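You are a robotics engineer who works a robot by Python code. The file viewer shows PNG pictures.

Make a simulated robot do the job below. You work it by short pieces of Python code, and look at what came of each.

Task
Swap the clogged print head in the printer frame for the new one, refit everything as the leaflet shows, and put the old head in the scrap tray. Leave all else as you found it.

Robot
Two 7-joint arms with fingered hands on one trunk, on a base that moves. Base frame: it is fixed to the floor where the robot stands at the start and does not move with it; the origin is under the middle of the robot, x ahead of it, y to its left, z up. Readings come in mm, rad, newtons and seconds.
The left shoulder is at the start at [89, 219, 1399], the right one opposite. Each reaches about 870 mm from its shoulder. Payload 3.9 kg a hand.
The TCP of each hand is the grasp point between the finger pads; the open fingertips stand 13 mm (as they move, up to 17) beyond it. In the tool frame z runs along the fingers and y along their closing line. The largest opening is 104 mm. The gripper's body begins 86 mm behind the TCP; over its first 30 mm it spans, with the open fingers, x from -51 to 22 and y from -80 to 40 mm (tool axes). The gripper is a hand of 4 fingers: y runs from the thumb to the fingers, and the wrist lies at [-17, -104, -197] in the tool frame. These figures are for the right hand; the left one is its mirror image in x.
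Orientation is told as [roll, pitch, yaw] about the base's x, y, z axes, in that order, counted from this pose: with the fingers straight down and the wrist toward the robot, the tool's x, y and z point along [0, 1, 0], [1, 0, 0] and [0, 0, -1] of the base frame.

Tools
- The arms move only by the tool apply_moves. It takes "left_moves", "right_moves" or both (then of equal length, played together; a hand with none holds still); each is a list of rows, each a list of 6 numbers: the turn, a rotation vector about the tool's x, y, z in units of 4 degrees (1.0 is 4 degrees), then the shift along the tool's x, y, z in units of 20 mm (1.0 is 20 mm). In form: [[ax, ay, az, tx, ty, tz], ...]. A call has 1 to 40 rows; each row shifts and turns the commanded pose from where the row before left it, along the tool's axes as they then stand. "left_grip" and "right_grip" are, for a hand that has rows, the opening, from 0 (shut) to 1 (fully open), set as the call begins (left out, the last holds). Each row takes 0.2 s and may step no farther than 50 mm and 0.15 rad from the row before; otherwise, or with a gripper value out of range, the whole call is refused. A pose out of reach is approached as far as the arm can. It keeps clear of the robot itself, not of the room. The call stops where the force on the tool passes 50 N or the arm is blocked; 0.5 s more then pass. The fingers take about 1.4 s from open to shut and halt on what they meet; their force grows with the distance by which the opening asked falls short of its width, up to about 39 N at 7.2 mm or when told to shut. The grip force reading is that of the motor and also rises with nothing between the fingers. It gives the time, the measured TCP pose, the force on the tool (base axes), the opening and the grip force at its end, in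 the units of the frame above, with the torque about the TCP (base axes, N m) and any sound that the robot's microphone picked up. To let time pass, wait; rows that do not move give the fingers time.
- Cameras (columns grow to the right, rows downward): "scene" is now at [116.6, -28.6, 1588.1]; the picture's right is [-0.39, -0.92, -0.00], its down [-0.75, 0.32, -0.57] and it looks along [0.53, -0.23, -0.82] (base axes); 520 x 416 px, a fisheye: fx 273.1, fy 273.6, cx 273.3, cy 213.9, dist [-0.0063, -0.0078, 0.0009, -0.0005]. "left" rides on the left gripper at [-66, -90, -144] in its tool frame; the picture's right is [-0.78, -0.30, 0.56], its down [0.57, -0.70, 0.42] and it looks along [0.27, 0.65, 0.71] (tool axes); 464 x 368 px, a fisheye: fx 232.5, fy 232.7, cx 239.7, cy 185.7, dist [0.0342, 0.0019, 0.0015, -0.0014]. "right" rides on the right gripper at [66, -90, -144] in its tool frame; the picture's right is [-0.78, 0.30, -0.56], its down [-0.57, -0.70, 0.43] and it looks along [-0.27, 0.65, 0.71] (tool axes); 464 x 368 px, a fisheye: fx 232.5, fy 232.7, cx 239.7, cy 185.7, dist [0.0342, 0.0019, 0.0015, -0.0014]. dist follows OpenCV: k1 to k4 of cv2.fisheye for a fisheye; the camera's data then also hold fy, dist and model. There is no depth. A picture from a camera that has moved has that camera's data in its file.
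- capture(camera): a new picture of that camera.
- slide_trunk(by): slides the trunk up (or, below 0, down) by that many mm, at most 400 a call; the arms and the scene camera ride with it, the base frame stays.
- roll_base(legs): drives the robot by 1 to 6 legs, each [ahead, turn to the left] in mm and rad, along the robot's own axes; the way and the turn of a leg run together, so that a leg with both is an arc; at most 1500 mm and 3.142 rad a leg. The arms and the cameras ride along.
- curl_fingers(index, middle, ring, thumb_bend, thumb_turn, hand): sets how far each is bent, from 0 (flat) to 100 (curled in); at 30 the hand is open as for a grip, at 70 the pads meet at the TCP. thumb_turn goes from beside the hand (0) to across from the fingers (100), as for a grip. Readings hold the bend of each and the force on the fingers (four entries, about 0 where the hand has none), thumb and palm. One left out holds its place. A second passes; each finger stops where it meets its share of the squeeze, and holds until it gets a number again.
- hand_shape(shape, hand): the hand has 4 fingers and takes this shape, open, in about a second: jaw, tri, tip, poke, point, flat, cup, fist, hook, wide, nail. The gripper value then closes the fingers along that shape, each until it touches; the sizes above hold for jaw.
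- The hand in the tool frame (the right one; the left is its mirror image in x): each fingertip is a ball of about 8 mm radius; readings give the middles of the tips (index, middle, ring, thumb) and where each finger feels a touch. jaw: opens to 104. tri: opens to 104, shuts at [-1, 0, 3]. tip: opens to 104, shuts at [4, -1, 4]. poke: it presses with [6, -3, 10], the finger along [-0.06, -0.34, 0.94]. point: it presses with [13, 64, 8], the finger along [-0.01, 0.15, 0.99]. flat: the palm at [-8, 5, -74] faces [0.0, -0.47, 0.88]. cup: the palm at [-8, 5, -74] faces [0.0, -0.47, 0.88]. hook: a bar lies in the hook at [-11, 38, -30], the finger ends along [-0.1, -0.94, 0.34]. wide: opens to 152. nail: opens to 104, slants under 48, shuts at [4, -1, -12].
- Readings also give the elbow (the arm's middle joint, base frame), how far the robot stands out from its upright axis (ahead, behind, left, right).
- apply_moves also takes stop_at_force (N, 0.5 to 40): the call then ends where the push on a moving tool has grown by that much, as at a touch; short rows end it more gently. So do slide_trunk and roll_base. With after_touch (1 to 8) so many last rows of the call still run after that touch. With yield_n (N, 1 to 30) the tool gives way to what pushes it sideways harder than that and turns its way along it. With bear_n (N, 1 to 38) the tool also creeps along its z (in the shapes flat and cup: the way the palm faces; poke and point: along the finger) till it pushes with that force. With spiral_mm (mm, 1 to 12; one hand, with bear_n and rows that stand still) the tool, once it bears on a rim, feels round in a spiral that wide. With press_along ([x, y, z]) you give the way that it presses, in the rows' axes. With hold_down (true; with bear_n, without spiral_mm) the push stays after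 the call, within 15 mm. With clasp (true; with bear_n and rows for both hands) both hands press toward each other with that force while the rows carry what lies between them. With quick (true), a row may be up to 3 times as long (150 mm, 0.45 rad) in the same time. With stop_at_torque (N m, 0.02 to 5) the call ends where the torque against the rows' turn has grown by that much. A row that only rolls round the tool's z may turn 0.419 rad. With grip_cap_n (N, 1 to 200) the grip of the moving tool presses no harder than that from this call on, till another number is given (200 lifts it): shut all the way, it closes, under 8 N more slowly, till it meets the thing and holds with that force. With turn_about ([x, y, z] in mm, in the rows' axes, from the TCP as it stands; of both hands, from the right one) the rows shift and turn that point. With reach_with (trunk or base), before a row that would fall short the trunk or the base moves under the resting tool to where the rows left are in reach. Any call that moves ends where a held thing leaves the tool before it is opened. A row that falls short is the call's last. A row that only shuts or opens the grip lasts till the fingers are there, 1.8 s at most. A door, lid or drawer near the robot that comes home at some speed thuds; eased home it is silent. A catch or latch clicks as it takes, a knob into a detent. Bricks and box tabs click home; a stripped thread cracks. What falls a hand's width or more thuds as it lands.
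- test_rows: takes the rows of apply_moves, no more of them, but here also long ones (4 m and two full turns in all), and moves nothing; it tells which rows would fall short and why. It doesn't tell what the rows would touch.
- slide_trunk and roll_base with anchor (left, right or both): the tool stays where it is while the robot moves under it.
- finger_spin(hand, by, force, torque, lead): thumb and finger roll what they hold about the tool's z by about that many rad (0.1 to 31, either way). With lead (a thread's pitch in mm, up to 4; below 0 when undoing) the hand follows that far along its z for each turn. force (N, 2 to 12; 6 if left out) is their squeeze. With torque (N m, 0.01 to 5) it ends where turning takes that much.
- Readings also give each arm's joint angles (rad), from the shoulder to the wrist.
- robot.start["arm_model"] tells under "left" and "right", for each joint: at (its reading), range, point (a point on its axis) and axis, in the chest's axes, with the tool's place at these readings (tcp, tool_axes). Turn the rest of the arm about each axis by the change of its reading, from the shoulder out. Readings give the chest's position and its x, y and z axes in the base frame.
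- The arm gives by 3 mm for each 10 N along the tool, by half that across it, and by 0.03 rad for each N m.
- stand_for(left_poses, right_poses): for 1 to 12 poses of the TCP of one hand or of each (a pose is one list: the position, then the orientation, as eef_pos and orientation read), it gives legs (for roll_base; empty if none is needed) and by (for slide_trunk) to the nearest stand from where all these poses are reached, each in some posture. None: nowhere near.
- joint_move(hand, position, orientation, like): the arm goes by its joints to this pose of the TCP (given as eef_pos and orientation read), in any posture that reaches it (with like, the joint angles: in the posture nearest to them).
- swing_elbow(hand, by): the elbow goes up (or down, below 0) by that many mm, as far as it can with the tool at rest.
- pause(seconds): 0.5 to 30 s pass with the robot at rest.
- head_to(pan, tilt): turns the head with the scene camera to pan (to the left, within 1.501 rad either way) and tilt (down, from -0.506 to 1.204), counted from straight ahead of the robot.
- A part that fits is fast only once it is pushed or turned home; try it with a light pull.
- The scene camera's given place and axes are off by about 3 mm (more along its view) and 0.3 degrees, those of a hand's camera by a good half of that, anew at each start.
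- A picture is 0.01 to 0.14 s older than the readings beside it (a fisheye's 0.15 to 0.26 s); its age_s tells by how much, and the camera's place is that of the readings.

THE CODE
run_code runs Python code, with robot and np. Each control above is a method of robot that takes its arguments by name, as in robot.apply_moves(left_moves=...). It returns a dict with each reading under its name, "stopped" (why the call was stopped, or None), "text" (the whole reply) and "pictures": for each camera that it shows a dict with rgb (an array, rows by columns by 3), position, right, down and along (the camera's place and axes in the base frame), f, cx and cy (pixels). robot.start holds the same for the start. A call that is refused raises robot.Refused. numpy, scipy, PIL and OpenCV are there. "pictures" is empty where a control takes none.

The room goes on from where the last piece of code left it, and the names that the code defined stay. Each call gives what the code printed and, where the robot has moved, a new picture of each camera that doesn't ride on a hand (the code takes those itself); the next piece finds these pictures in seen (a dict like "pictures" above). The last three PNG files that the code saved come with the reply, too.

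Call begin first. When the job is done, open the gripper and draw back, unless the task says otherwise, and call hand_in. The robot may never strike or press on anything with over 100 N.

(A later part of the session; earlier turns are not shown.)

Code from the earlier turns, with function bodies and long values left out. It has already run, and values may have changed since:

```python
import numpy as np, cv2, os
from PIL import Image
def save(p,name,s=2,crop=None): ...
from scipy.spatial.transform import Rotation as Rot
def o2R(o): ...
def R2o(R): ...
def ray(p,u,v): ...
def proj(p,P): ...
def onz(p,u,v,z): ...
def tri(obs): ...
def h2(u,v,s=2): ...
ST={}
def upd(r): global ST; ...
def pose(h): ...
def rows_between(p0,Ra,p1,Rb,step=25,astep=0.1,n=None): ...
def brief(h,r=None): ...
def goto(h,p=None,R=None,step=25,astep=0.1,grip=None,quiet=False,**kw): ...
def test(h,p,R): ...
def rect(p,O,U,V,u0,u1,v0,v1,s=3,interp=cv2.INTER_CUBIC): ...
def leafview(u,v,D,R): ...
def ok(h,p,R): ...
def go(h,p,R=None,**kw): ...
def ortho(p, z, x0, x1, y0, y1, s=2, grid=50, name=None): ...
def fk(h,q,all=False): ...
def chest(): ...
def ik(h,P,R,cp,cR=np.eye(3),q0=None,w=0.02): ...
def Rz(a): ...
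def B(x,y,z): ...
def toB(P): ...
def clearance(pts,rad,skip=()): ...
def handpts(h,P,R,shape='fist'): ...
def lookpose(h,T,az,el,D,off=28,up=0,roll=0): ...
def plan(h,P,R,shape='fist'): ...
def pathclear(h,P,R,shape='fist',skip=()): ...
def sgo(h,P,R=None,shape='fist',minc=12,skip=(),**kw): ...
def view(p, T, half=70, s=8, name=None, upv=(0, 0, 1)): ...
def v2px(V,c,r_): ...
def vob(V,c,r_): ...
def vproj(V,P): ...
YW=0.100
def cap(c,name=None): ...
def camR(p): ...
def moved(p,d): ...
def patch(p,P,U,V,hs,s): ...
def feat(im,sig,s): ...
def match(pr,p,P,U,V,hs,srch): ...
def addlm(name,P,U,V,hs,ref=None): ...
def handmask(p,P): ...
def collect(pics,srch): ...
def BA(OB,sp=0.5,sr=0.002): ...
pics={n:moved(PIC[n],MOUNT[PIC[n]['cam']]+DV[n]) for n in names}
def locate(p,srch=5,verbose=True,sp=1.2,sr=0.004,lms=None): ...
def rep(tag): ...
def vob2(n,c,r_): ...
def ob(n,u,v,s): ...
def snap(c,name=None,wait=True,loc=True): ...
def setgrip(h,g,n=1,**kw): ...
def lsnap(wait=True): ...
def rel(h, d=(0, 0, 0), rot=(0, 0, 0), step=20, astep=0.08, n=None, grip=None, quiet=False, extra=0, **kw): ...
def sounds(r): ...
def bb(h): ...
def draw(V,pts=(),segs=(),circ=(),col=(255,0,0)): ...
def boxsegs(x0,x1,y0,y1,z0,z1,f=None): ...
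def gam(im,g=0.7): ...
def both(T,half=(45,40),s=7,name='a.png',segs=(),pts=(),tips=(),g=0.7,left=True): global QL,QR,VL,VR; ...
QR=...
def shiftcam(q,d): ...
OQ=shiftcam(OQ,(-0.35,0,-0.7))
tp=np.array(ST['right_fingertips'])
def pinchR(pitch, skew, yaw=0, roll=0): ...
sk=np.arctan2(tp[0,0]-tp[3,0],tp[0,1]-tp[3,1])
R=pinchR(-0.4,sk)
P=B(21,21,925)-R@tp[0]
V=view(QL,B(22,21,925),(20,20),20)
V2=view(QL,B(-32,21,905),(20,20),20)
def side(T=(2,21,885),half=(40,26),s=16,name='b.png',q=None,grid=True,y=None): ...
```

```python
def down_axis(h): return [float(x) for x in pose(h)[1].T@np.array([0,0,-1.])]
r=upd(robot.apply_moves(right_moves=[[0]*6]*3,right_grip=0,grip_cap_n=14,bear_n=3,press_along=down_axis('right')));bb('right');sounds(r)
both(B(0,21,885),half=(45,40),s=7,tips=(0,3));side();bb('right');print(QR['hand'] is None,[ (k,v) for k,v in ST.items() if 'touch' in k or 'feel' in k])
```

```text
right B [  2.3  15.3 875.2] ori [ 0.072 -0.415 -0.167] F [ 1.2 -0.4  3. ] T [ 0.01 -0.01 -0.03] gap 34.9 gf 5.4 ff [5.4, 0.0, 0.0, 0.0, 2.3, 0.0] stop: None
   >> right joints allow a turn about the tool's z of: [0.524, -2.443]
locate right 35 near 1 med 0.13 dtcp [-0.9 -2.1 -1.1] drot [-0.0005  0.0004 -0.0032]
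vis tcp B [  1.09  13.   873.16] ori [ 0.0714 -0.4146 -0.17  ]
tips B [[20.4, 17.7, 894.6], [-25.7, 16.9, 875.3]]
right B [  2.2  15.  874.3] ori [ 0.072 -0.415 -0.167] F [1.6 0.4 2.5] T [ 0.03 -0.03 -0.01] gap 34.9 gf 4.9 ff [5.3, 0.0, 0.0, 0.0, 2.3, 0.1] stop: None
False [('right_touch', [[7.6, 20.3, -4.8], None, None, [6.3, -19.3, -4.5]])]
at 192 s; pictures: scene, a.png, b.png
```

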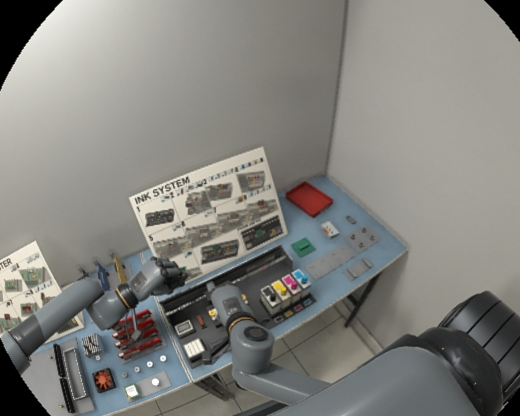

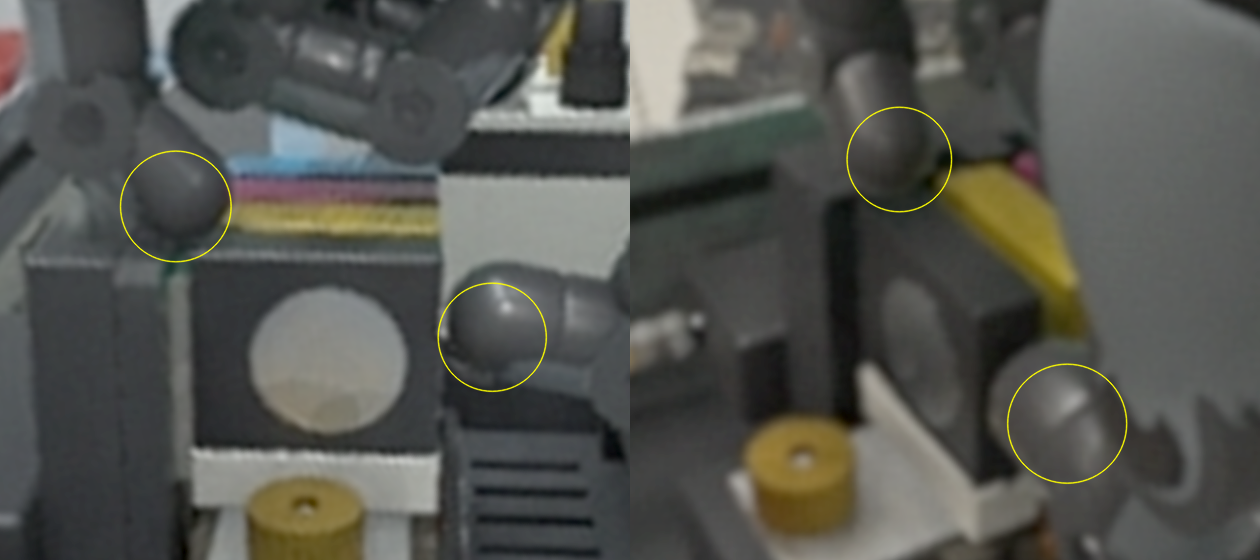

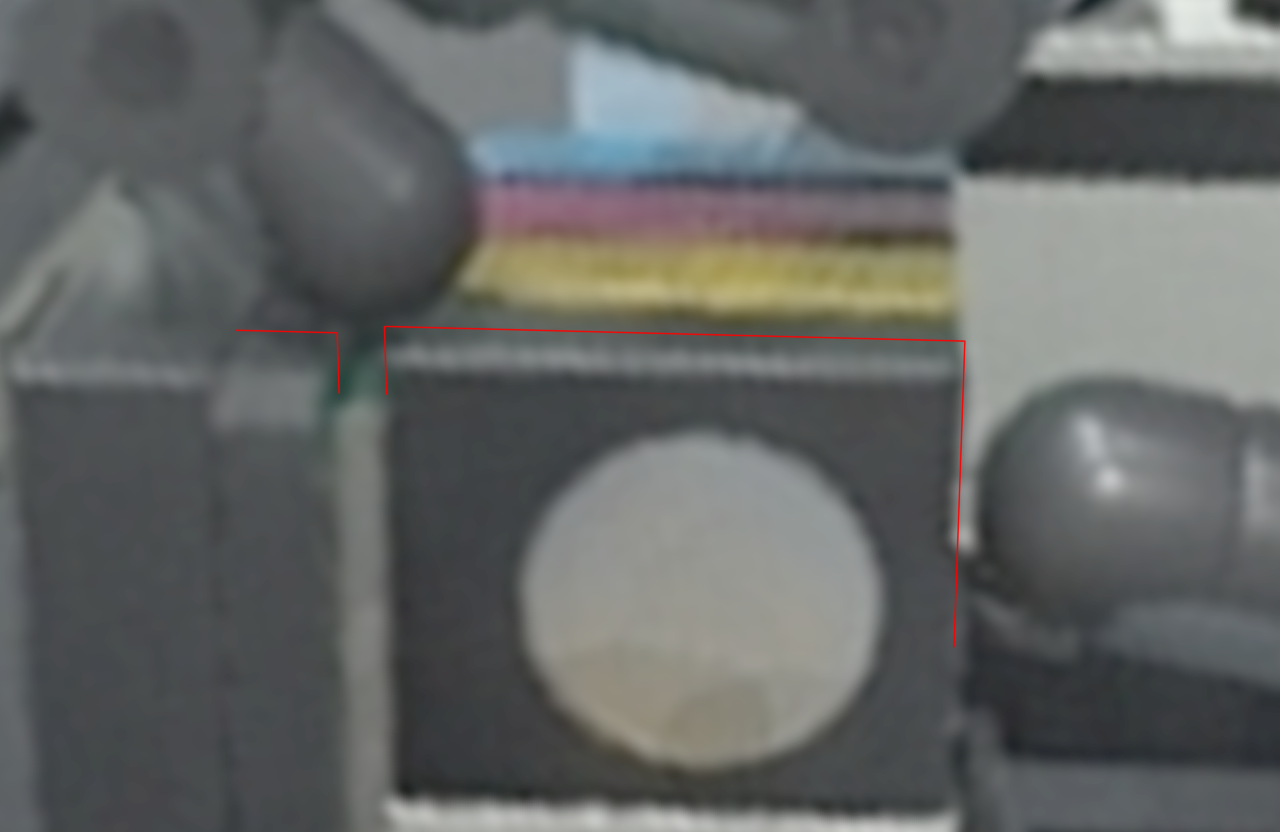

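```python
def touches(h='right',tcp=None):
    P,R=tcp or pose(h)
    return [None if t is None else toB(P+R@np.array(t)).round(1).tolist() for t in ST.get(h+'_touch',[])]
print(touches(tcp=QR['tcp']))
rel('right',(0,0,1.5))
setgrip('right',0.42,3);bb('right')
rel('right',(0,0,45),step=8)
goto('right',B(15,15,935),pinchR(-0.25,0.13))
upd(robot.hand_shape(shape='tip',hand='right'))
ims=[]
for b,tb in((70,42),(73,45),(76,48),(79,42)):
    r=upd(robot.curl_fingers(index=b,thumb_bend=tb,hand='right'));q=lsnap();print(b,tb,ST['right_bend'],ST['right_fingertips'])
    P,R=pose('right');V=view(q,P+R@[0,-15,-15],(55,42),6)
    draw(V,circ=[(P+R@np.array(ST['right_fingertips'][i]),8) for i in(0,3)],col=(255,255,0));ims.append(gam(V['im']))
Image.fromarray(np.vstack([np.hstack(ims[:2]),np.hstack(ims[2:])])).save('a.png')
```

```text
[[18.5, 17.4, 886.2], None, None, [-17.3, 22.2, 869.9]]
right B [  2.2  15.  874.5] ori [ 0.07  -0.415 -0.167] F [ 0.8 -0.5  1.2] T [ 0.05 -0.    0.  ] gap 34.8 gf 4.6 ff [4.5, 0.0, 0.0, 0.0, 2.5, 0.0] stop: None
   >> right joints allow a turn about the tool's z of: [0.524, -2.443]
right B [  1.9  15.1 874.2] ori [ 0.07  -0.413 -0.167] F [0.3 1.1 0.3] T [-0.   -0.01  0.01] gap 43.6 gf 0.1 ff [0.0, 0.0, 0.0, 0.1, 0.1, 0.1] stop: None
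right B [  1.   16.4 920.5] ori [ 0.07  -0.412 -0.166] F [-0.8  0.1 -0.1] T [-0.01  0.    0.01] gap 43.6 gf 0.0 ff [0.1, 0.0, 0.0, 0.0, 0.0, 0.1] stop: None
   >> right joints allow a turn about the tool's z of: [0.524, -5.934]
right t 196.6 pos [558.7, -49.2, 935.4] ori [0.034, -0.255, -0.038] F [0.6, 0.0, 0.0] T [0.02, 0.0, 0.02] gap 43.6 gf 0.2 stopped None
70 42 [58.0, 93.0, 95.0, 44.0, 98.0] [[7.9, 20.0, 6.7], [-11.0, -3.9, -46.1], [-29.4, -7.3, -54.4], [2.3, -44.5, 2.7]]
73 45 [73.0, 93.0, 95.0, 51.0, 98.0] [[7.5, 1.7, -0.9], [-11.0, -3.9, -46.1], [-29.4, -7.3, -54.4], [2.1, -41.4, 2.9]]
76 48 [76.0, 93.0, 95.0, 60.0, 98.0] [[6.3, -4.7, -4.8], [-11.0, -3.9, -46.1], [-29.4, -7.3, -54.4], [3.7, -38.9, 3.2]]
79 42 [79.0, 93.0, 95.0, 39.0, 98.0] [[6.7, -9.3, -10.6], [-11.0, -3.9, -46.1], [-29.4, -7.3, -54.4], [1.9, -45.8, 2.9]]
at 204 s; pictures: scene, a.png
```

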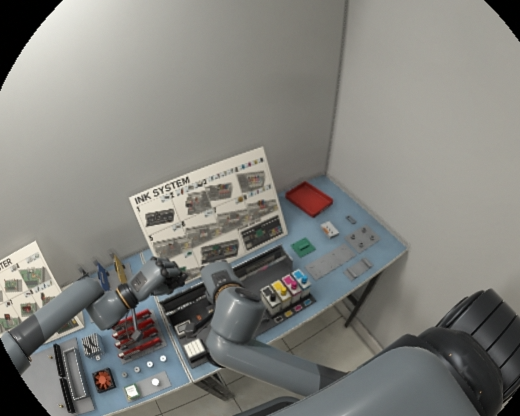

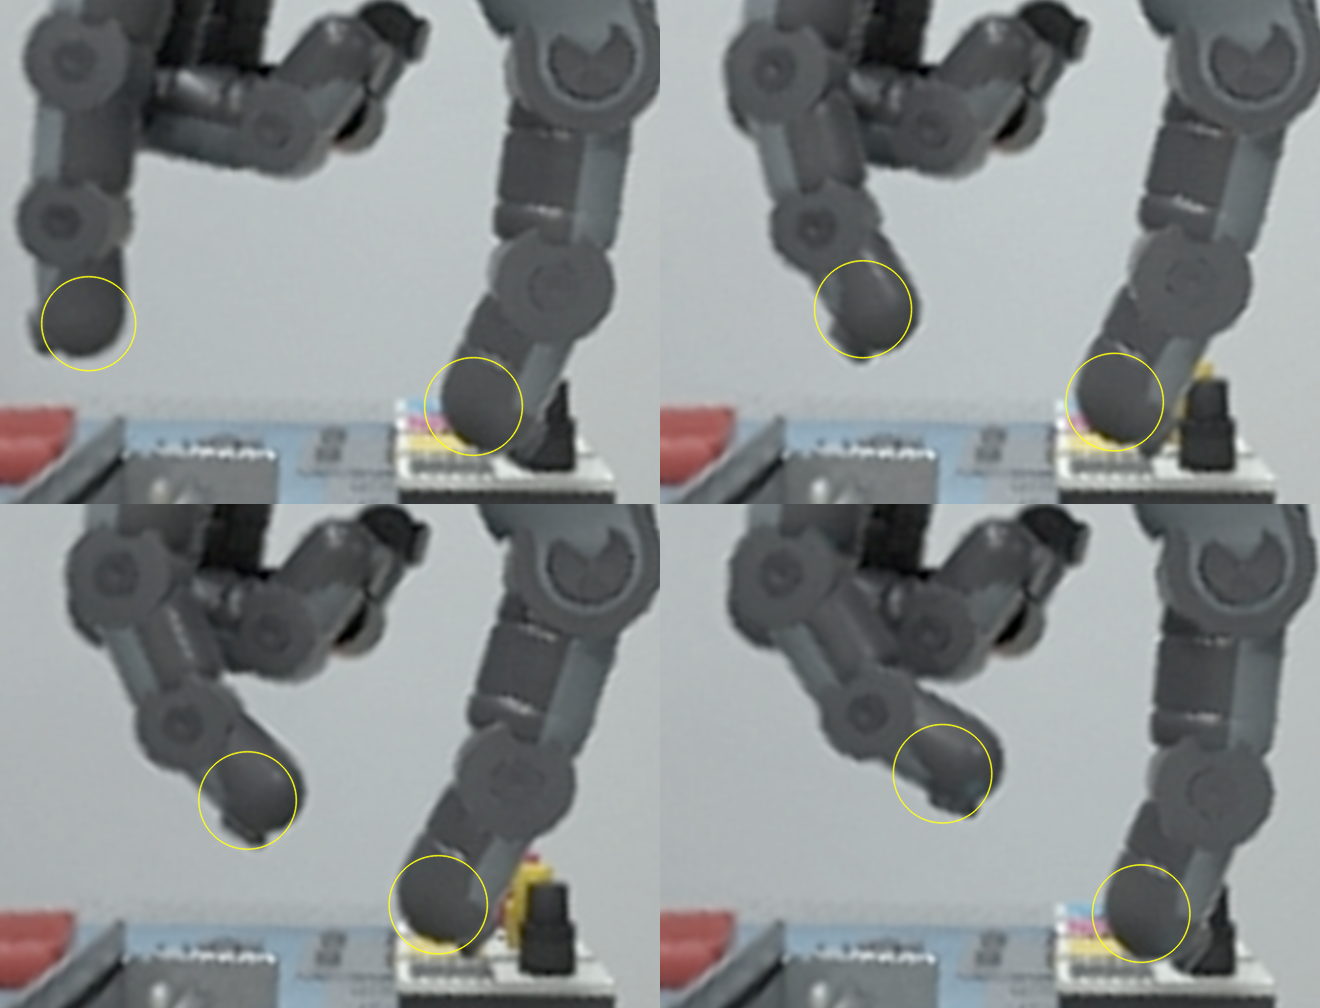

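```python
def curl(h='right',n=1,**k):
    for i in range(n): r=upd(robot.curl_fingers(hand=h,**k))
    return r
curl(index=75,thumb_bend=30);upd(robot.pause(seconds=1));tp=np.array(ST['right_fingertips']);print(tp,ST['right_bend'])
RG=pinchR(-0.25,0.10)
P=B(21.5,21,912)-RG@tp[0];goto('right',P,RG)
both(B(0,21,895),half=(45,40),s=7,tips=(0,3),segs=[(B(22,21,890.5),B(-18,21,890.5)),(B(-18,21,890.5),B(-18,21,860))]);side(T=(0,21,900));
```

```text
[[  6.7  -3.   -5.1]
 [-11.   -3.9 -46.1]
 [-29.4  -7.3 -54.4]
 [ -0.1 -59.8   1.4]] [75.0, 93.0, 95.0, 35.0, 98.0]
right t 207.0 pos [565.8, -47.5, 907.4] ori [0.028, -0.242, -0.006] F [-0.1, 0.1, -0.7] T [0.01, -0.03, 0.0] gap 42.3 gf 0.0 stopped None
locate right 32 near 2 med 0.11 dtcp [-0.7 -0.1 -0.3] drot [-0.0004  0.0001 -0.0034]
vis tcp B [ 22.67  13.89 907.47] ori [ 0.0306 -0.2429 -0.1103]
tips B [[19.2, 20.9, 911.9], [-34.7, 20.2, 891.7]]
at 208 s; pictures: scene, a.png, b.png
```

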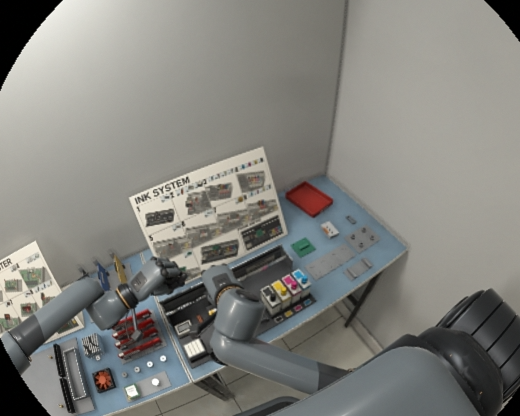

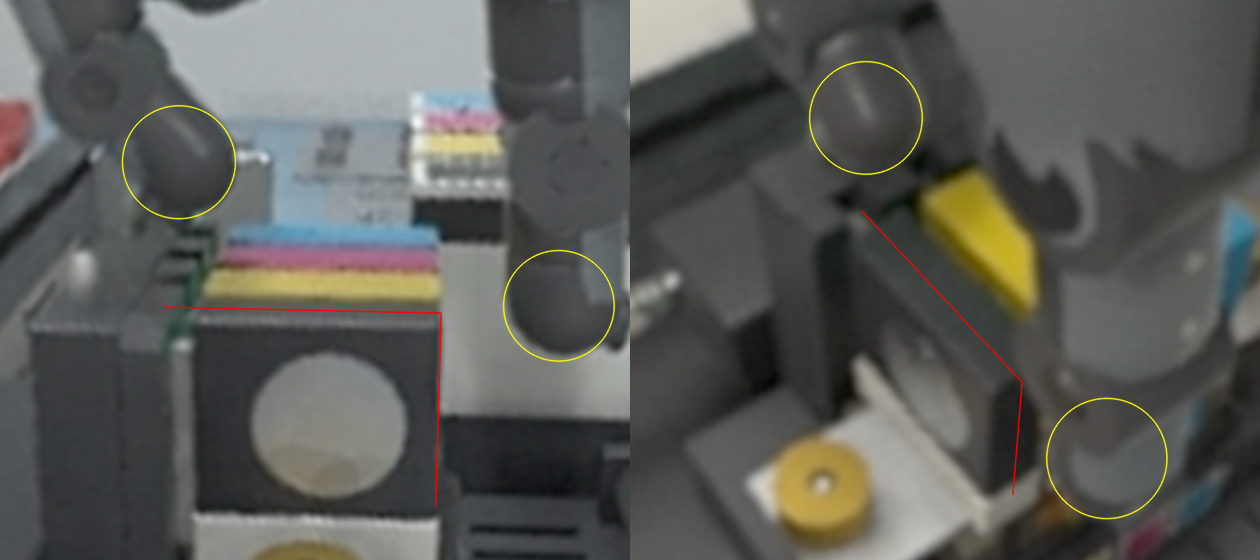

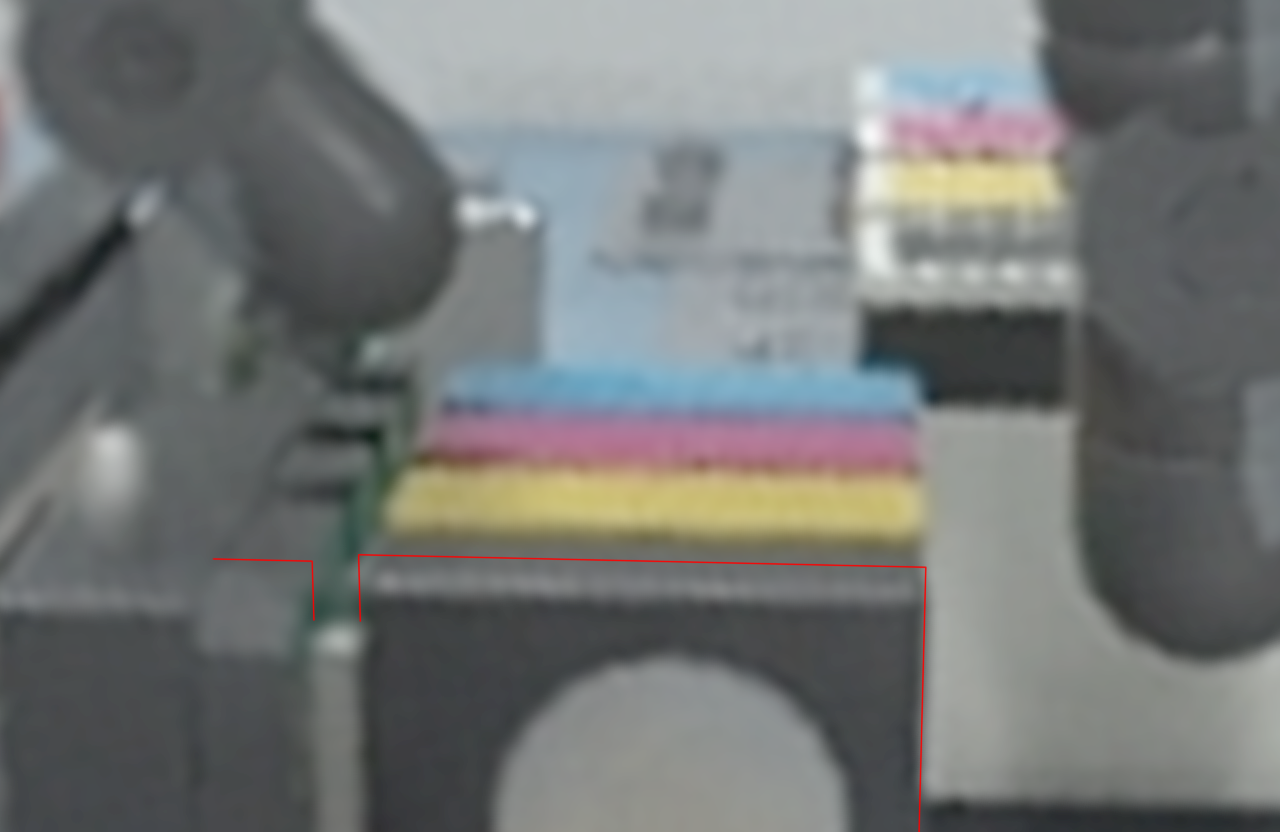

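```python
def vis(h='right'):
    upd(robot.pause(seconds=0.5));q=locate(cap(h),verbose=False)
    return q.get('tcp',pose(h))
def servo(P,R,h='right',tol=0.6,it=4,gain=0.85,zfree=False):
    for i in range(it+1):
        p,Rv=vis(h);e=(np.asarray(P)-p)@Rz(YW);er=Rot.from_matrix(R@Rv.T).as_rotvec()@Rz(YW)
        if zfree:e[2]=0
        if i==it or (np.abs(e[:2]).max()<tol and abs(e[2])<2*tol and np.linalg.norm(er)<0.012): break
        g=1 if i==0 else gain
        rel(h,e*g,er*(g if np.linalg.norm(er)>0.006 else 0),quiet=True,step=10)
    print('servo',i,'err',e.round(2),er.round(3));return p,Rv
RG=pinchR(-0.30,0.10);TI=np.array([6.7,-3.,-5.1])
servo(B(20.4,21,903)-RG@TI,RG)
rel('right',(0,0,-10),step=1.5,stop_at_force=3)
both(B(0,21,885),half=(45,40),s=7,tips=(0,3),segs=[(B(22,21,890.5),B(-18,21,890.5)),(B(-18,21,890.5),B(-18,21,860))]);side();print(touches(tcp=QR['tcp']))
```

```text
servo 4 err [-2.3   2.1   0.77] [0.003 0.003 0.002]
right B [ 24.3  14.9 893.7] ori [ 0.029 -0.301 -0.1  ] F [-1.8 -0.3  2. ] T [ 0.03 -0.    0.04] gap 41.7 gf 1.2 ff [2.7, 0.1, 0.0, 0.1, 0.1, 0.0] stop: stopped in row 6 (right hand): the force on the tool changed by as much as was asked; the commanded pose now lies on the row's line, as far along as the tool got
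   >> right joints allow a turn about the tool's z of: [0.524, -5.76]
   >> stopped in row 6 (right hand): the force on the tool changed by as much as was asked; the commanded pose now lies on the row's line, as far along as the tool got
locate right 32 near 1 med 0.1 dtcp [-0.3 -0.3  0.2] drot [-0.0013  0.0001 -0.0021]
vis tcp B [ 23.58  14.69 893.41] ori [ 0.0276 -0.3009 -0.1017]
tips B [[19.7, 21.9, 897.0], [-32.8, 20.4, 874.3]]
[[22.2, 26.1, 889.1], None, None, None]
at 214 s; pictures: scene, a.png, b.png
```

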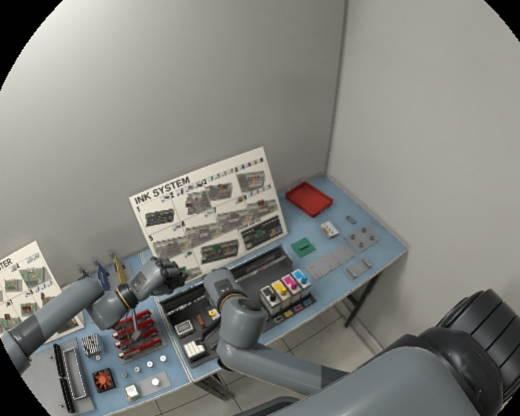

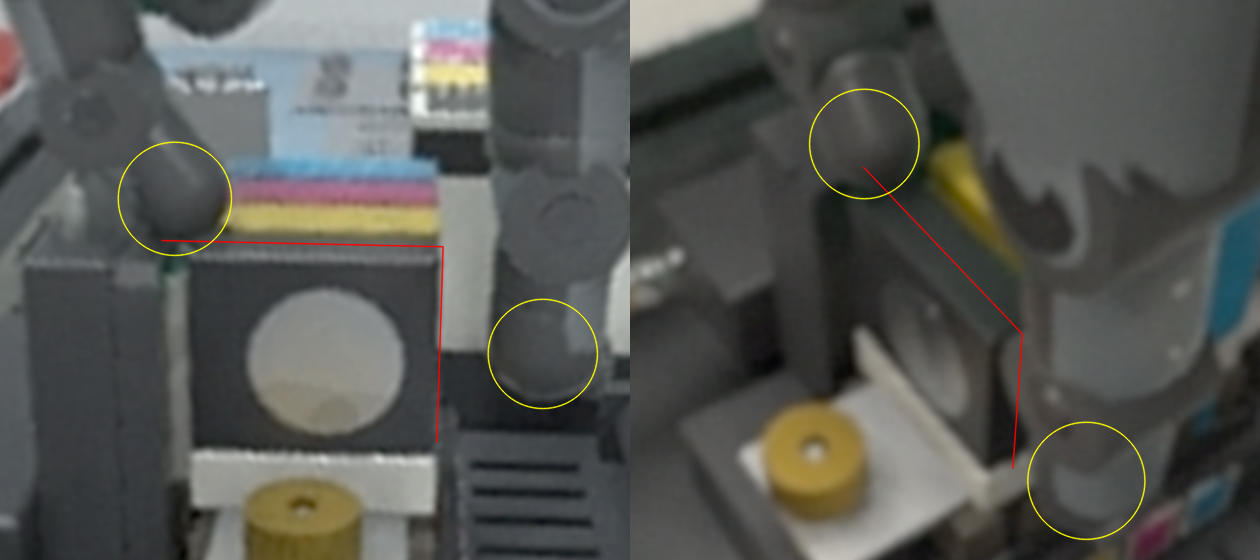

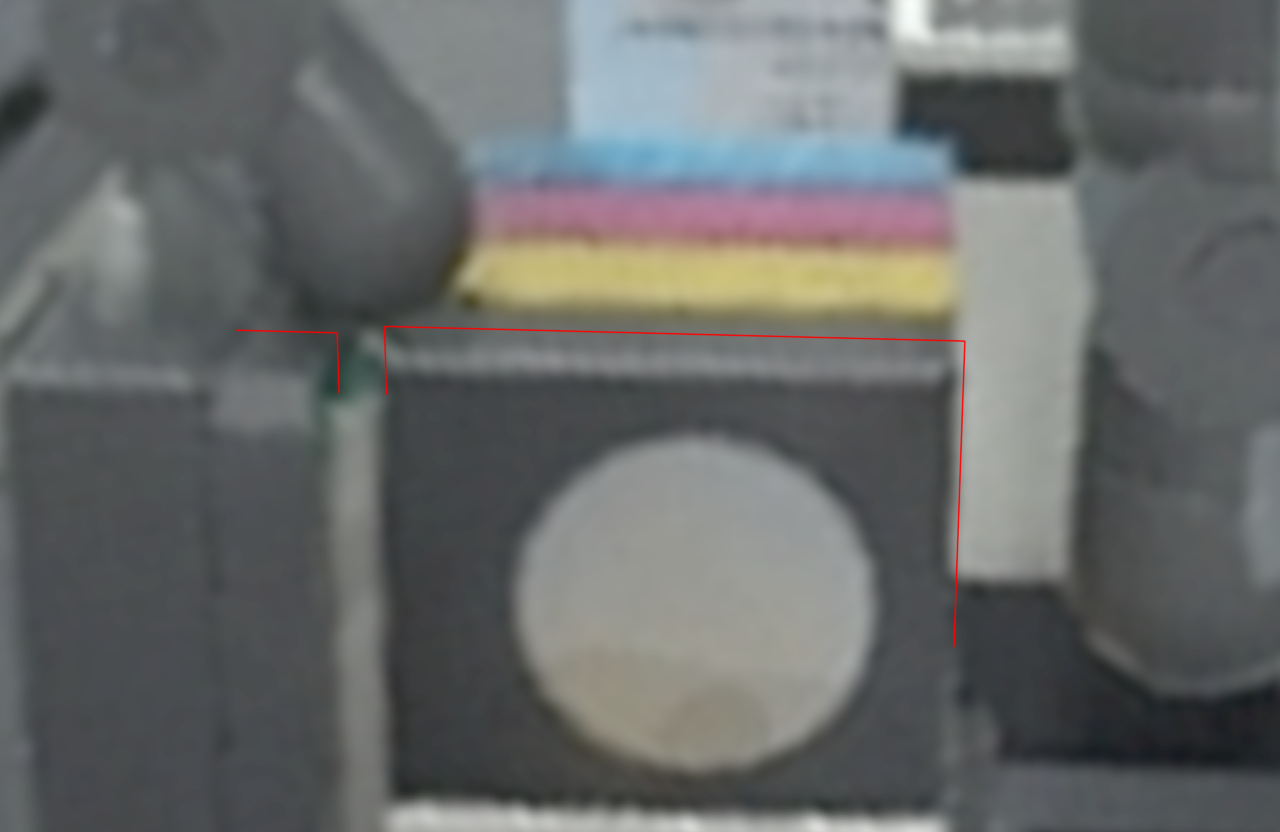

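```python
rel('right',(-2,-0.7,0),n=2,extra=2,bear_n=4,press_along=down_axis('right'),grip_cap_n=14);print(touches())
r=curl(thumb_bend=46);bb('right');sounds(r);print(touches())
both(B(0,21,885),half=(45,40),s=7,tips=(0,3));side();bb('right');print(touches(tcp=QR['tcp']),ST['right_fingertips'])
```

```text
right B [ 23.   14.9 894.5] ori [ 0.031 -0.306 -0.098] F [1.5 0.  2.6] T [ 0.03 -0.03 -0.02] gap 42.5 gf 1.7 ff [2.8, 0.0, 0.0, 0.0, 0.0, 0.0] stop: None
   >> right joints allow a turn about the tool's z of: [0.524, -5.76]
[[19.3, 22.3, 890.0], None, None, None]
right B [ 18.8  14.3 893.7] ori [ 0.032 -0.304 -0.102] F [-8.4 -0.2  5.9] T [0.   0.01 0.09] gap 31.1 gf 9.5 ff [10.0, 0.1, 0.0, 0.1, 9.9, 0.0] stop: None
[[19.7, 21.7, 888.1], None, None, [-17.9, 20.1, 877.2]]
locate right 32 near 1 med 0.12 dtcp [-1.1 -1.  -0.6] drot [ 0.0008 -0.0003 -0.0049]
vis tcp B [ 17.67  13.4  893.12] ori [ 0.0328 -0.3043 -0.1091]
tips B [[18.3, 20.0, 896.0], [-24.2, 19.9, 876.5]]
right B [ 18.8  14.3 893.7] ori [ 0.032 -0.304 -0.104] F [-9.1  0.5  6.7] T [ 0.03 -0.    0.08] gap 31.1 gf 9.7 ff [10.0, 0.1, 0.1, 0.0, 10.2, 0.1] stop: None
[[18.6, 20.6, 887.4], None, None, [-18.9, 19.4, 876.1]] [[6.7, 0.8, -2.6], [-11.0, -3.9, -46.1], [-29.4, -7.3, -54.4], [1.8, -45.4, 3.2]]
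at 217 s; pictures: scene, a.png, b.png
```

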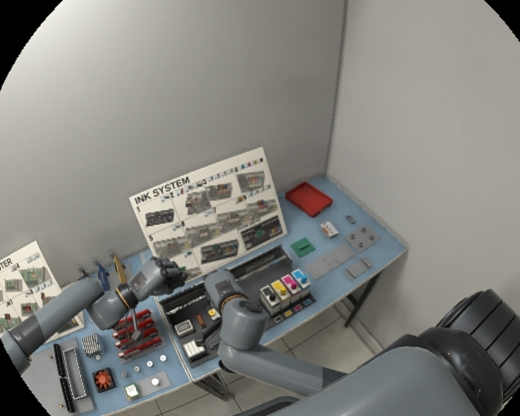

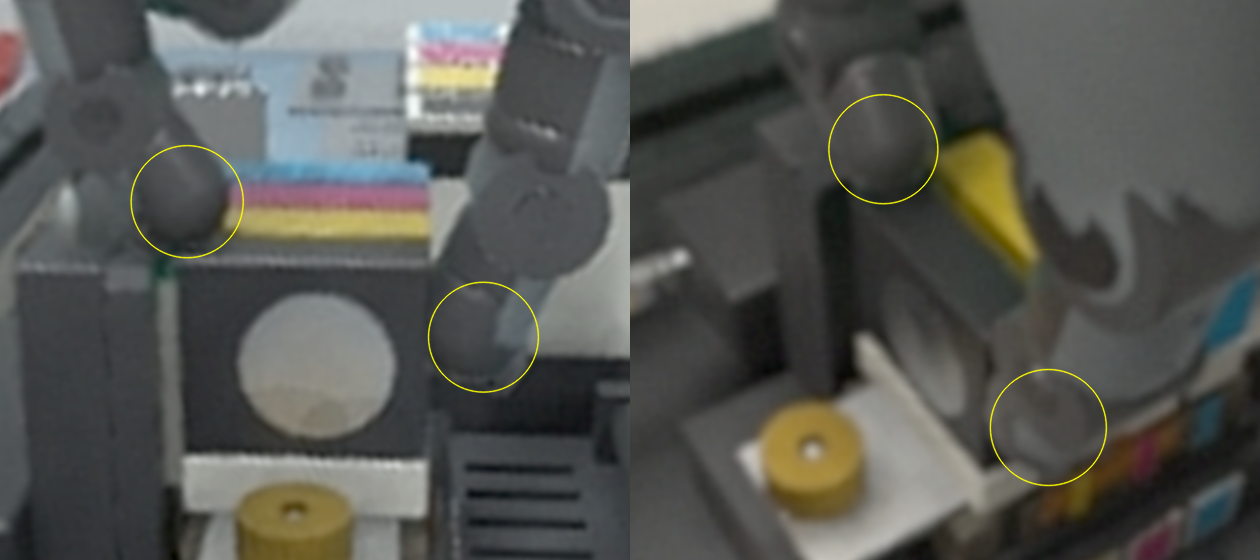

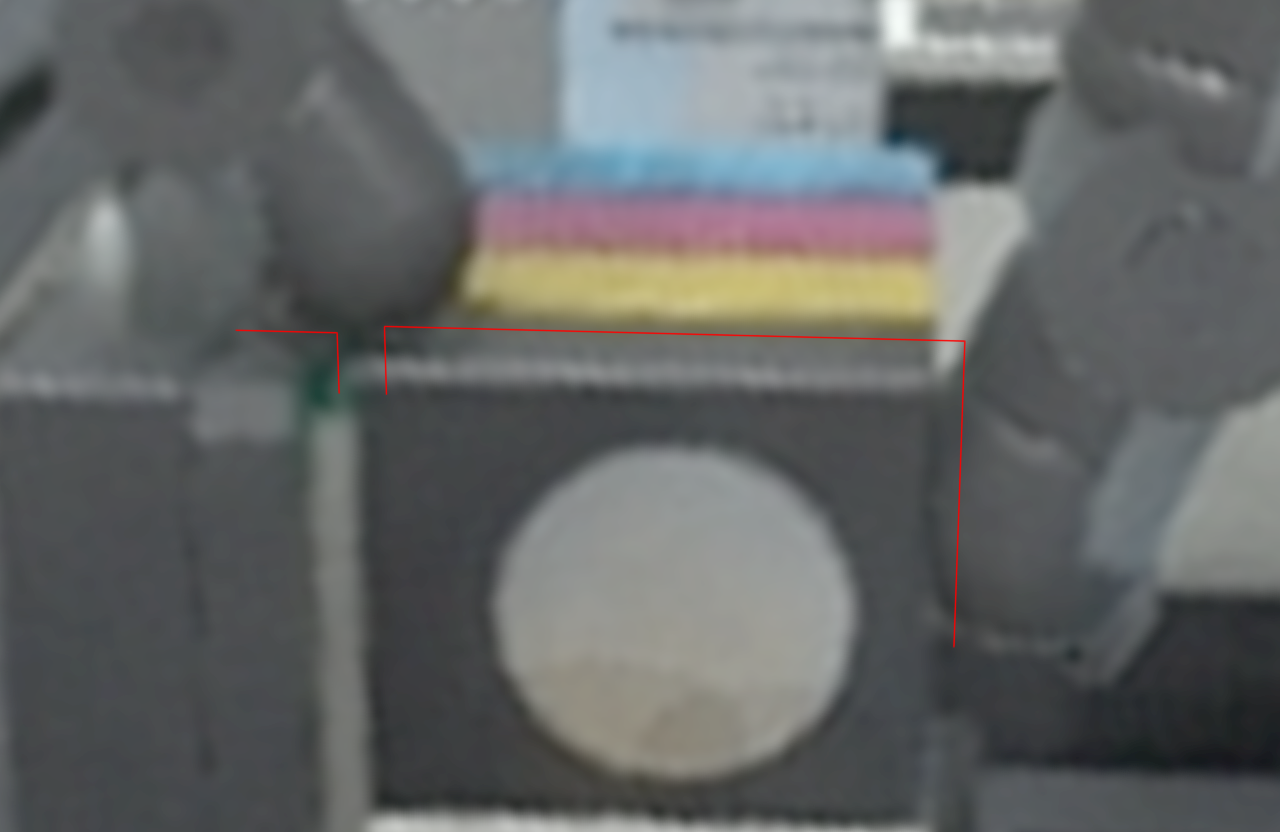

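```python
def state(tag=''):
    upd(robot.pause(seconds=0.5));bb('right');print('    ',tag,'touch',touches(),'tips',ST['right_fingertips'][0],ST['right_fingertips'][3],ST['right_bend'])
for i in range(3):
    rel('right',(-1.5,0,0.3),quiet=True);state()
```

```text
right B [ 18.7  13.8 894.9] ori [ 0.033 -0.304 -0.104] F [-7.4 -0.1  4.9] T [-0.01 -0.03  0.06] gap 30.7 gf 9.8 ff [9.4, 0.1, 0.0, 0.1, 9.2, 0.1] stop: None
      touch [[18.9, 20.5, 889.5], None, None, [-16.2, 19.1, 879.1]] tips [6.7, 0.8, -2.6] [1.8, -45.4, 3.2] [74.0, 93.0, 95.0, 47.0, 98.0]
right B [ 17.9  12.9 894.4] ori [ 0.031 -0.308 -0.104] F [-5.7  0.2  6. ] T [ 0.05 -0.04  0.02] gap 30.6 gf 10.4 ff [11.5, 0.0, 0.1, 0.1, 8.5, 0.1] stop: None
      touch [[19.1, 19.2, 889.2], None, None, [-16.7, 19.4, 878.5]] tips [6.9, 0.0, -0.9] [2.5, -44.9, 3.0] [73.0, 93.0, 95.0, 48.0, 98.0]
right B [ 15.9  13.  893.8] ori [ 0.031 -0.308 -0.104] F [-4.1  0.9  5.5] T [ 0.02 -0.05  0.03] gap 30.2 gf 9.1 ff [9.9, 0.1, 0.0, 0.0, 8.1, 0.1] stop: None
      touch [[18.7, 20.4, 888.2], None, None, [-16.9, 20.0, 877.8]] tips [7.3, 1.7, -0.7] [1.9, -42.7, 2.9] [73.0, 93.0, 95.0, 48.0, 98.0]
at 220 s; pictures: scene
```

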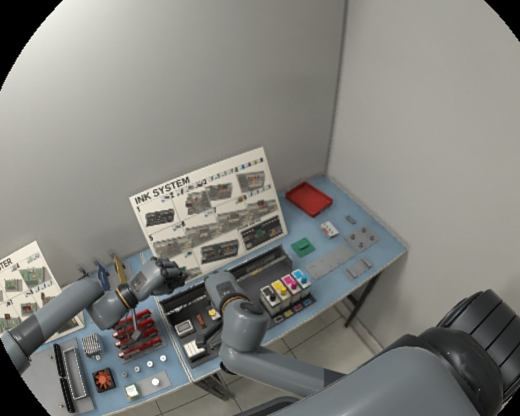

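```python
r=curl(index=78,thumb_bend=55);sounds(r);state()
both(B(0,21,885),half=(45,40),s=7,tips=(0,3));side(grid=False);
```

```text
right B [ 15.9  12.9 893.5] ori [ 0.03  -0.304 -0.105] F [-4.7  0.8  3.9] T [ 0.04 -0.05  0.05] gap 30.0 gf 11.4 ff [11.3, 0.1, 0.1, 0.0, 10.8, 0.1] stop: None
      touch [[18.4, 18.6, 888.6], None, None, [-17.4, 19.8, 877.0]] tips [7.3, 1.7, -0.7] [2.3, -42.3, 3.4] [73.0, 93.0, 95.0, 49.0, 98.0]
locate right 32 near 1 med 0.12 dtcp [ 0.  -0.8 -1. ] drot [-0.0004  0.0016 -0.0031]
vis tcp B [ 15.82  12.1  892.52] ori [ 0.0296 -0.3024 -0.108 ]
tips B [[17.9, 19.2, 893.9], [-23.1, 18.7, 876.7]]
at 222 s; pictures: scene, a.png, b.png
```

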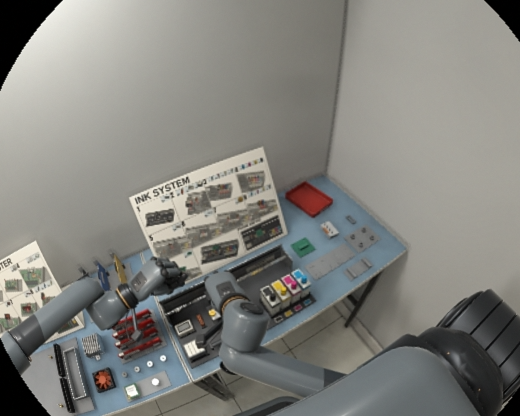

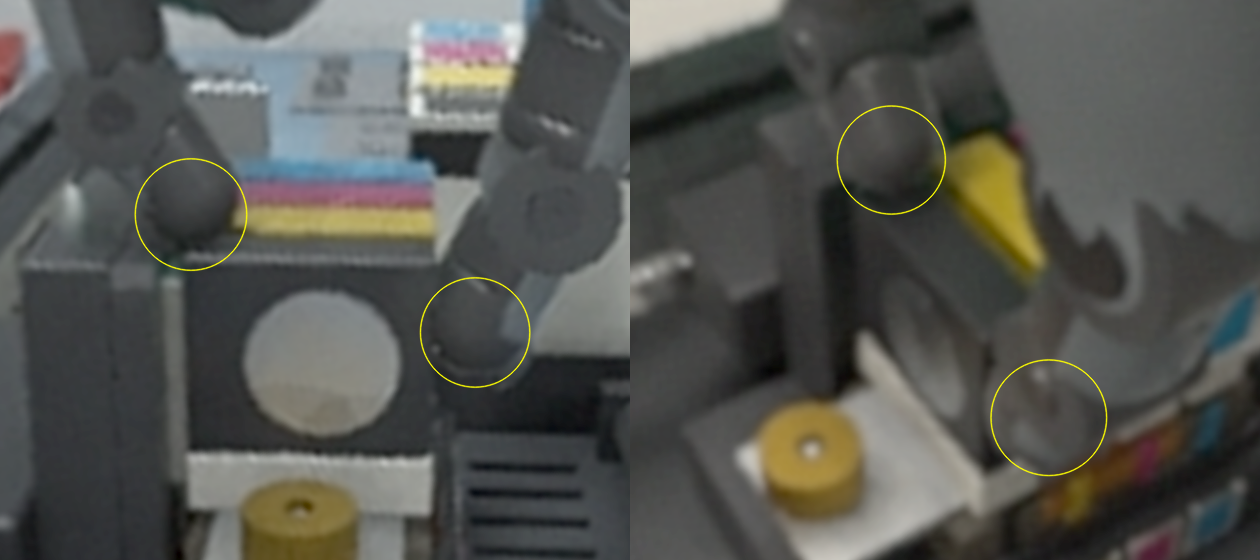

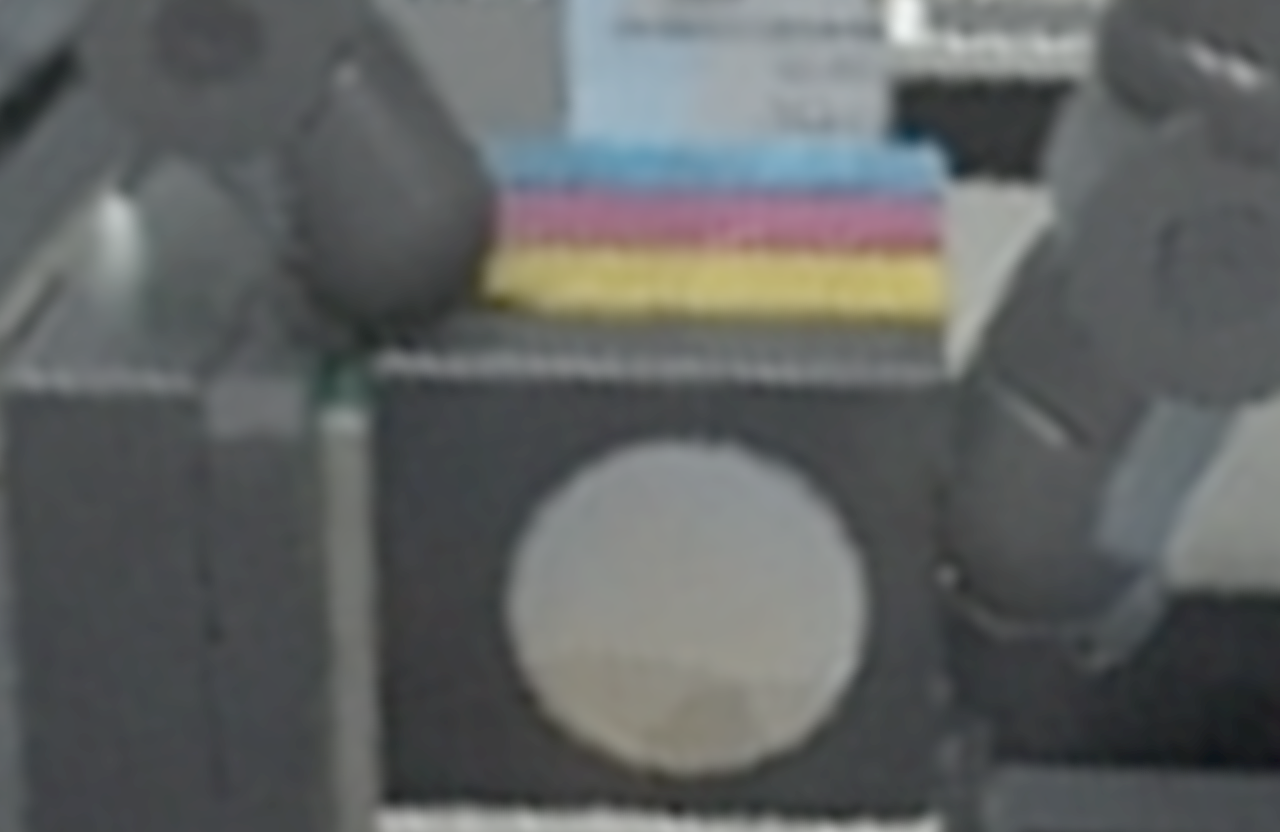

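```python
rel('right',(-1.5,0.5,1.0),quiet=True);state()
for i in range(4):
    F=np.array(ST['right_force'])@Rz(YW)
    r=rel('right',(np.clip(0.25*F[0],-1,1),0,1.5),quiet=True);sounds(r);state()
    if 'heard' in r['text'] or ST['right_finger forces'][0]<4: break
both(B(0,21,885),half=(45,40),s=7,tips=(0,3));side(grid=False);
```

```text
right B [ 15.4  14.3 896.3] ori [ 0.029 -0.307 -0.104] F [-2.3  0.8  2.5] T [-0.01 -0.09 -0.01] gap 30.0 gf 10.5 ff [12.0, 0.1, 0.0, 0.0, 9.1, 0.0] stop: None
      touch [[19.2, 19.3, 891.2], None, None, [-17.5, 20.3, 880.9]] tips [6.0, 3.2, -1.1] [2.3, -42.3, 3.4] [73.0, 93.0, 95.0, 50.0, 98.0]
   >> right joints allow a turn about the tool's z of: [0.524, -5.76]
right B [ 14.8  13.1 895.3] ori [ 0.031 -0.305 -0.104] F [-1.   0.1 -1.6] T [-0.03 -0.07  0.05] gap 29.8 gf 8.8 ff [8.9, 0.1, 0.0, 0.1, 8.7, 0.0] stop: None
      touch [[18.2, 18.9, 889.5], None, None, [-15.9, 20.0, 880.4]] tips [6.0, 3.2, -1.1] [2.2, -41.8, 3.9] [73.0, 93.0, 95.0, 51.0, 98.0]
   >> right joints allow a turn about the tool's z of: [0.524, -5.934]
right B [ 14.9  13.1 895.4] ori [ 0.031 -0.306 -0.104] F [-3.9  1.4 -4.5] T [ 0.   -0.05  0.05] gap 29.8 gf 7.7 ff [7.2, 0.0, 0.1, 0.1, 8.9, 0.0] stop: None
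      touch [[18.3, 18.3, 889.1], None, None, [-16.6, 19.8, 880.1]] tips [6.0, 3.2, -1.1] [2.2, -41.8, 3.9] [73.0, 93.0, 95.0, 51.0, 98.0]
   >> right joints allow a turn about the tool's z of: [0.524, -5.934]
   >> heard: pop
right B [ 14.   14.  899.6] ori [ 0.032 -0.303 -0.105] F [-2.6 -0.2  0.1] T [-0.    0.06  0.04] gap 28.7 gf 8.6 ff [6.8, 0.0, 0.1, 0.0, 8.8, 0.1] stop: None
      touch [[20.0, 21.0, 892.9], None, None, [-15.7, 20.1, 884.4]] tips [7.0, 3.8, 0.2] [3.3, -39.4, 2.3] [72.0, 93.0, 95.0, 54.0, 98.0]
locate right 33 near 1 med 0.11 dtcp [ 0.1 -0.7 -0.1] drot [-0.0012 -0.     -0.0034]
vis tcp B [ 13.65  13.29 899.26] ori [ 0.0308 -0.301  -0.108 ]
tips B [[18.0, 19.9, 900.4], [-22.8, 20.6, 885.5]]
at 226 s; pictures: scene, a.png, b.png
```

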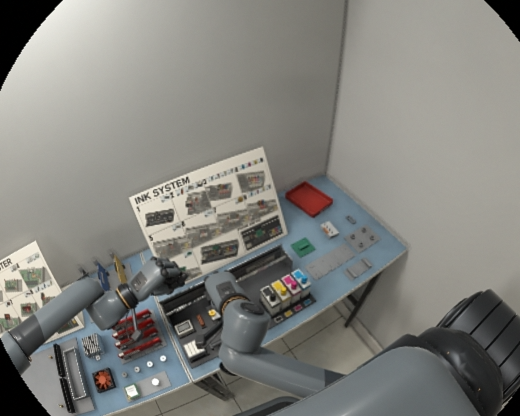

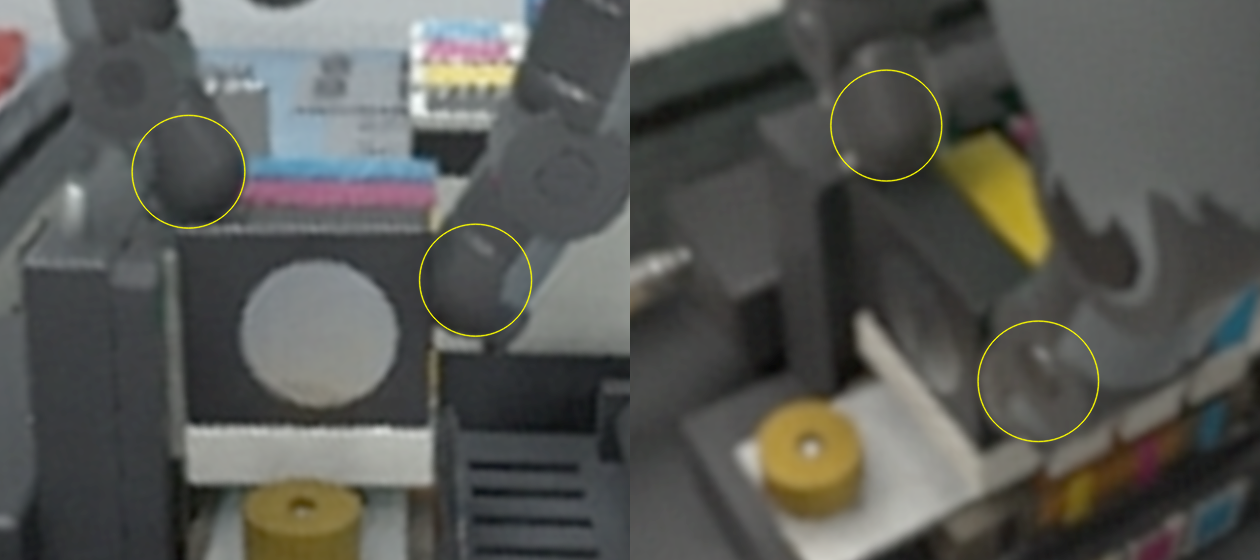

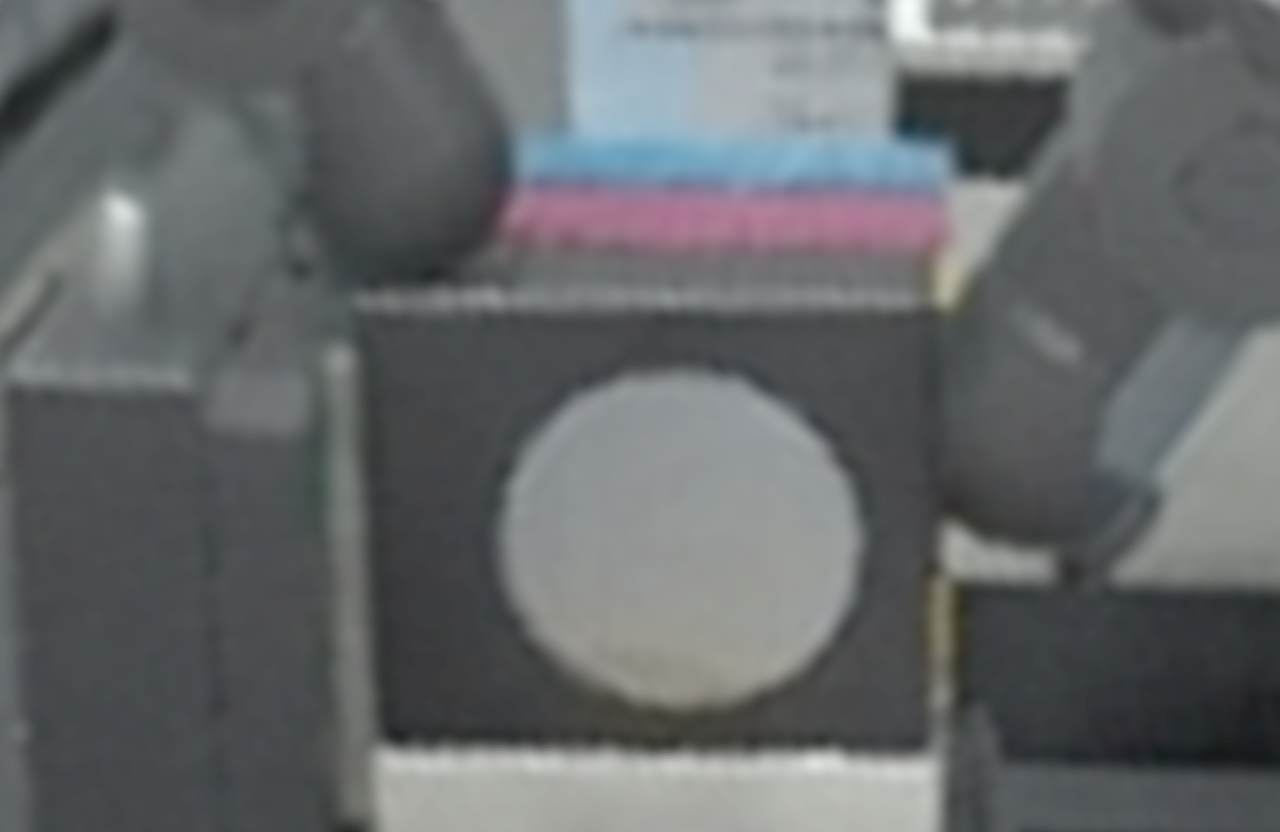

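```python
rel('right',(-0.8,0,0),quiet=True)
r=curl(index=78,thumb_bend=62);sounds(r);state()
for i in range(3):
    F=np.array(ST['right_force'])@Rz(YW)
    r=rel('right',(np.clip(0.25*F[0],-1,1),np.clip(0.25*F[1],-1,1),2.5),quiet=True);state()
    if ST['right_finger forces'][0]<4: break
q1=lsnap(False);V1=side(T=(2,21,890),half=(40,35),s=8,grid=False,q=q1)
upd(robot.pause(seconds=6));state()
q2=lsnap(False);V2=side(T=(2,21,890),half=(40,35),s=8,grid=False,q=q2)
Image.fromarray(np.hstack([V1['im'],V2['im']])).save('b.png')
```

```text
right B [ 11.6  13.7 899.1] ori [ 0.029 -0.3   -0.103] F [-7.  -0.6  1.5] T [0.04 0.14 0.07] gap 14.5 gf 4.0 ff [0.1, 0.1, 0.0, 0.1, 7.2, 0.0] stop: None
      touch [None, None, None, [-14.5, 19.5, 885.2]] tips [5.5, -9.7, -7.3] [3.0, -36.1, 4.2] [78.0, 93.0, 95.0, 54.0, 98.0]
right B [ 10.7  13.2 900.2] ori [ 0.029 -0.3   -0.103] F [-7.4  0.  -0.8] T [-0.    0.08  0.05] gap 14.4 gf 3.4 ff [0.0, 0.1, 0.1, 0.0, 7.0, 0.1] stop: None
      touch [None, None, None, [-14.7, 19.1, 884.9]] tips [5.4, -9.8, -7.8] [2.5, -36.3, 5.2] [78.0, 93.0, 95.0, 56.0, 98.0]
right B [ 10.6  13.2 900.2] ori [ 0.029 -0.3   -0.103] F [-6.8 -0.2 -0.2] T [-0.03  0.06  0.02] gap 14.4 gf 3.4 ff [0.0, 0.0, 0.1, 0.1, 7.0, 0.1] stop: None
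      touch [None, None, None, [-15.4, 19.0, 885.4]] tips [5.4, -9.8, -7.8] [2.5, -36.3, 5.2] [78.0, 93.0, 95.0, 56.0, 98.0]
at 236 s; pictures: scene, b.png
```

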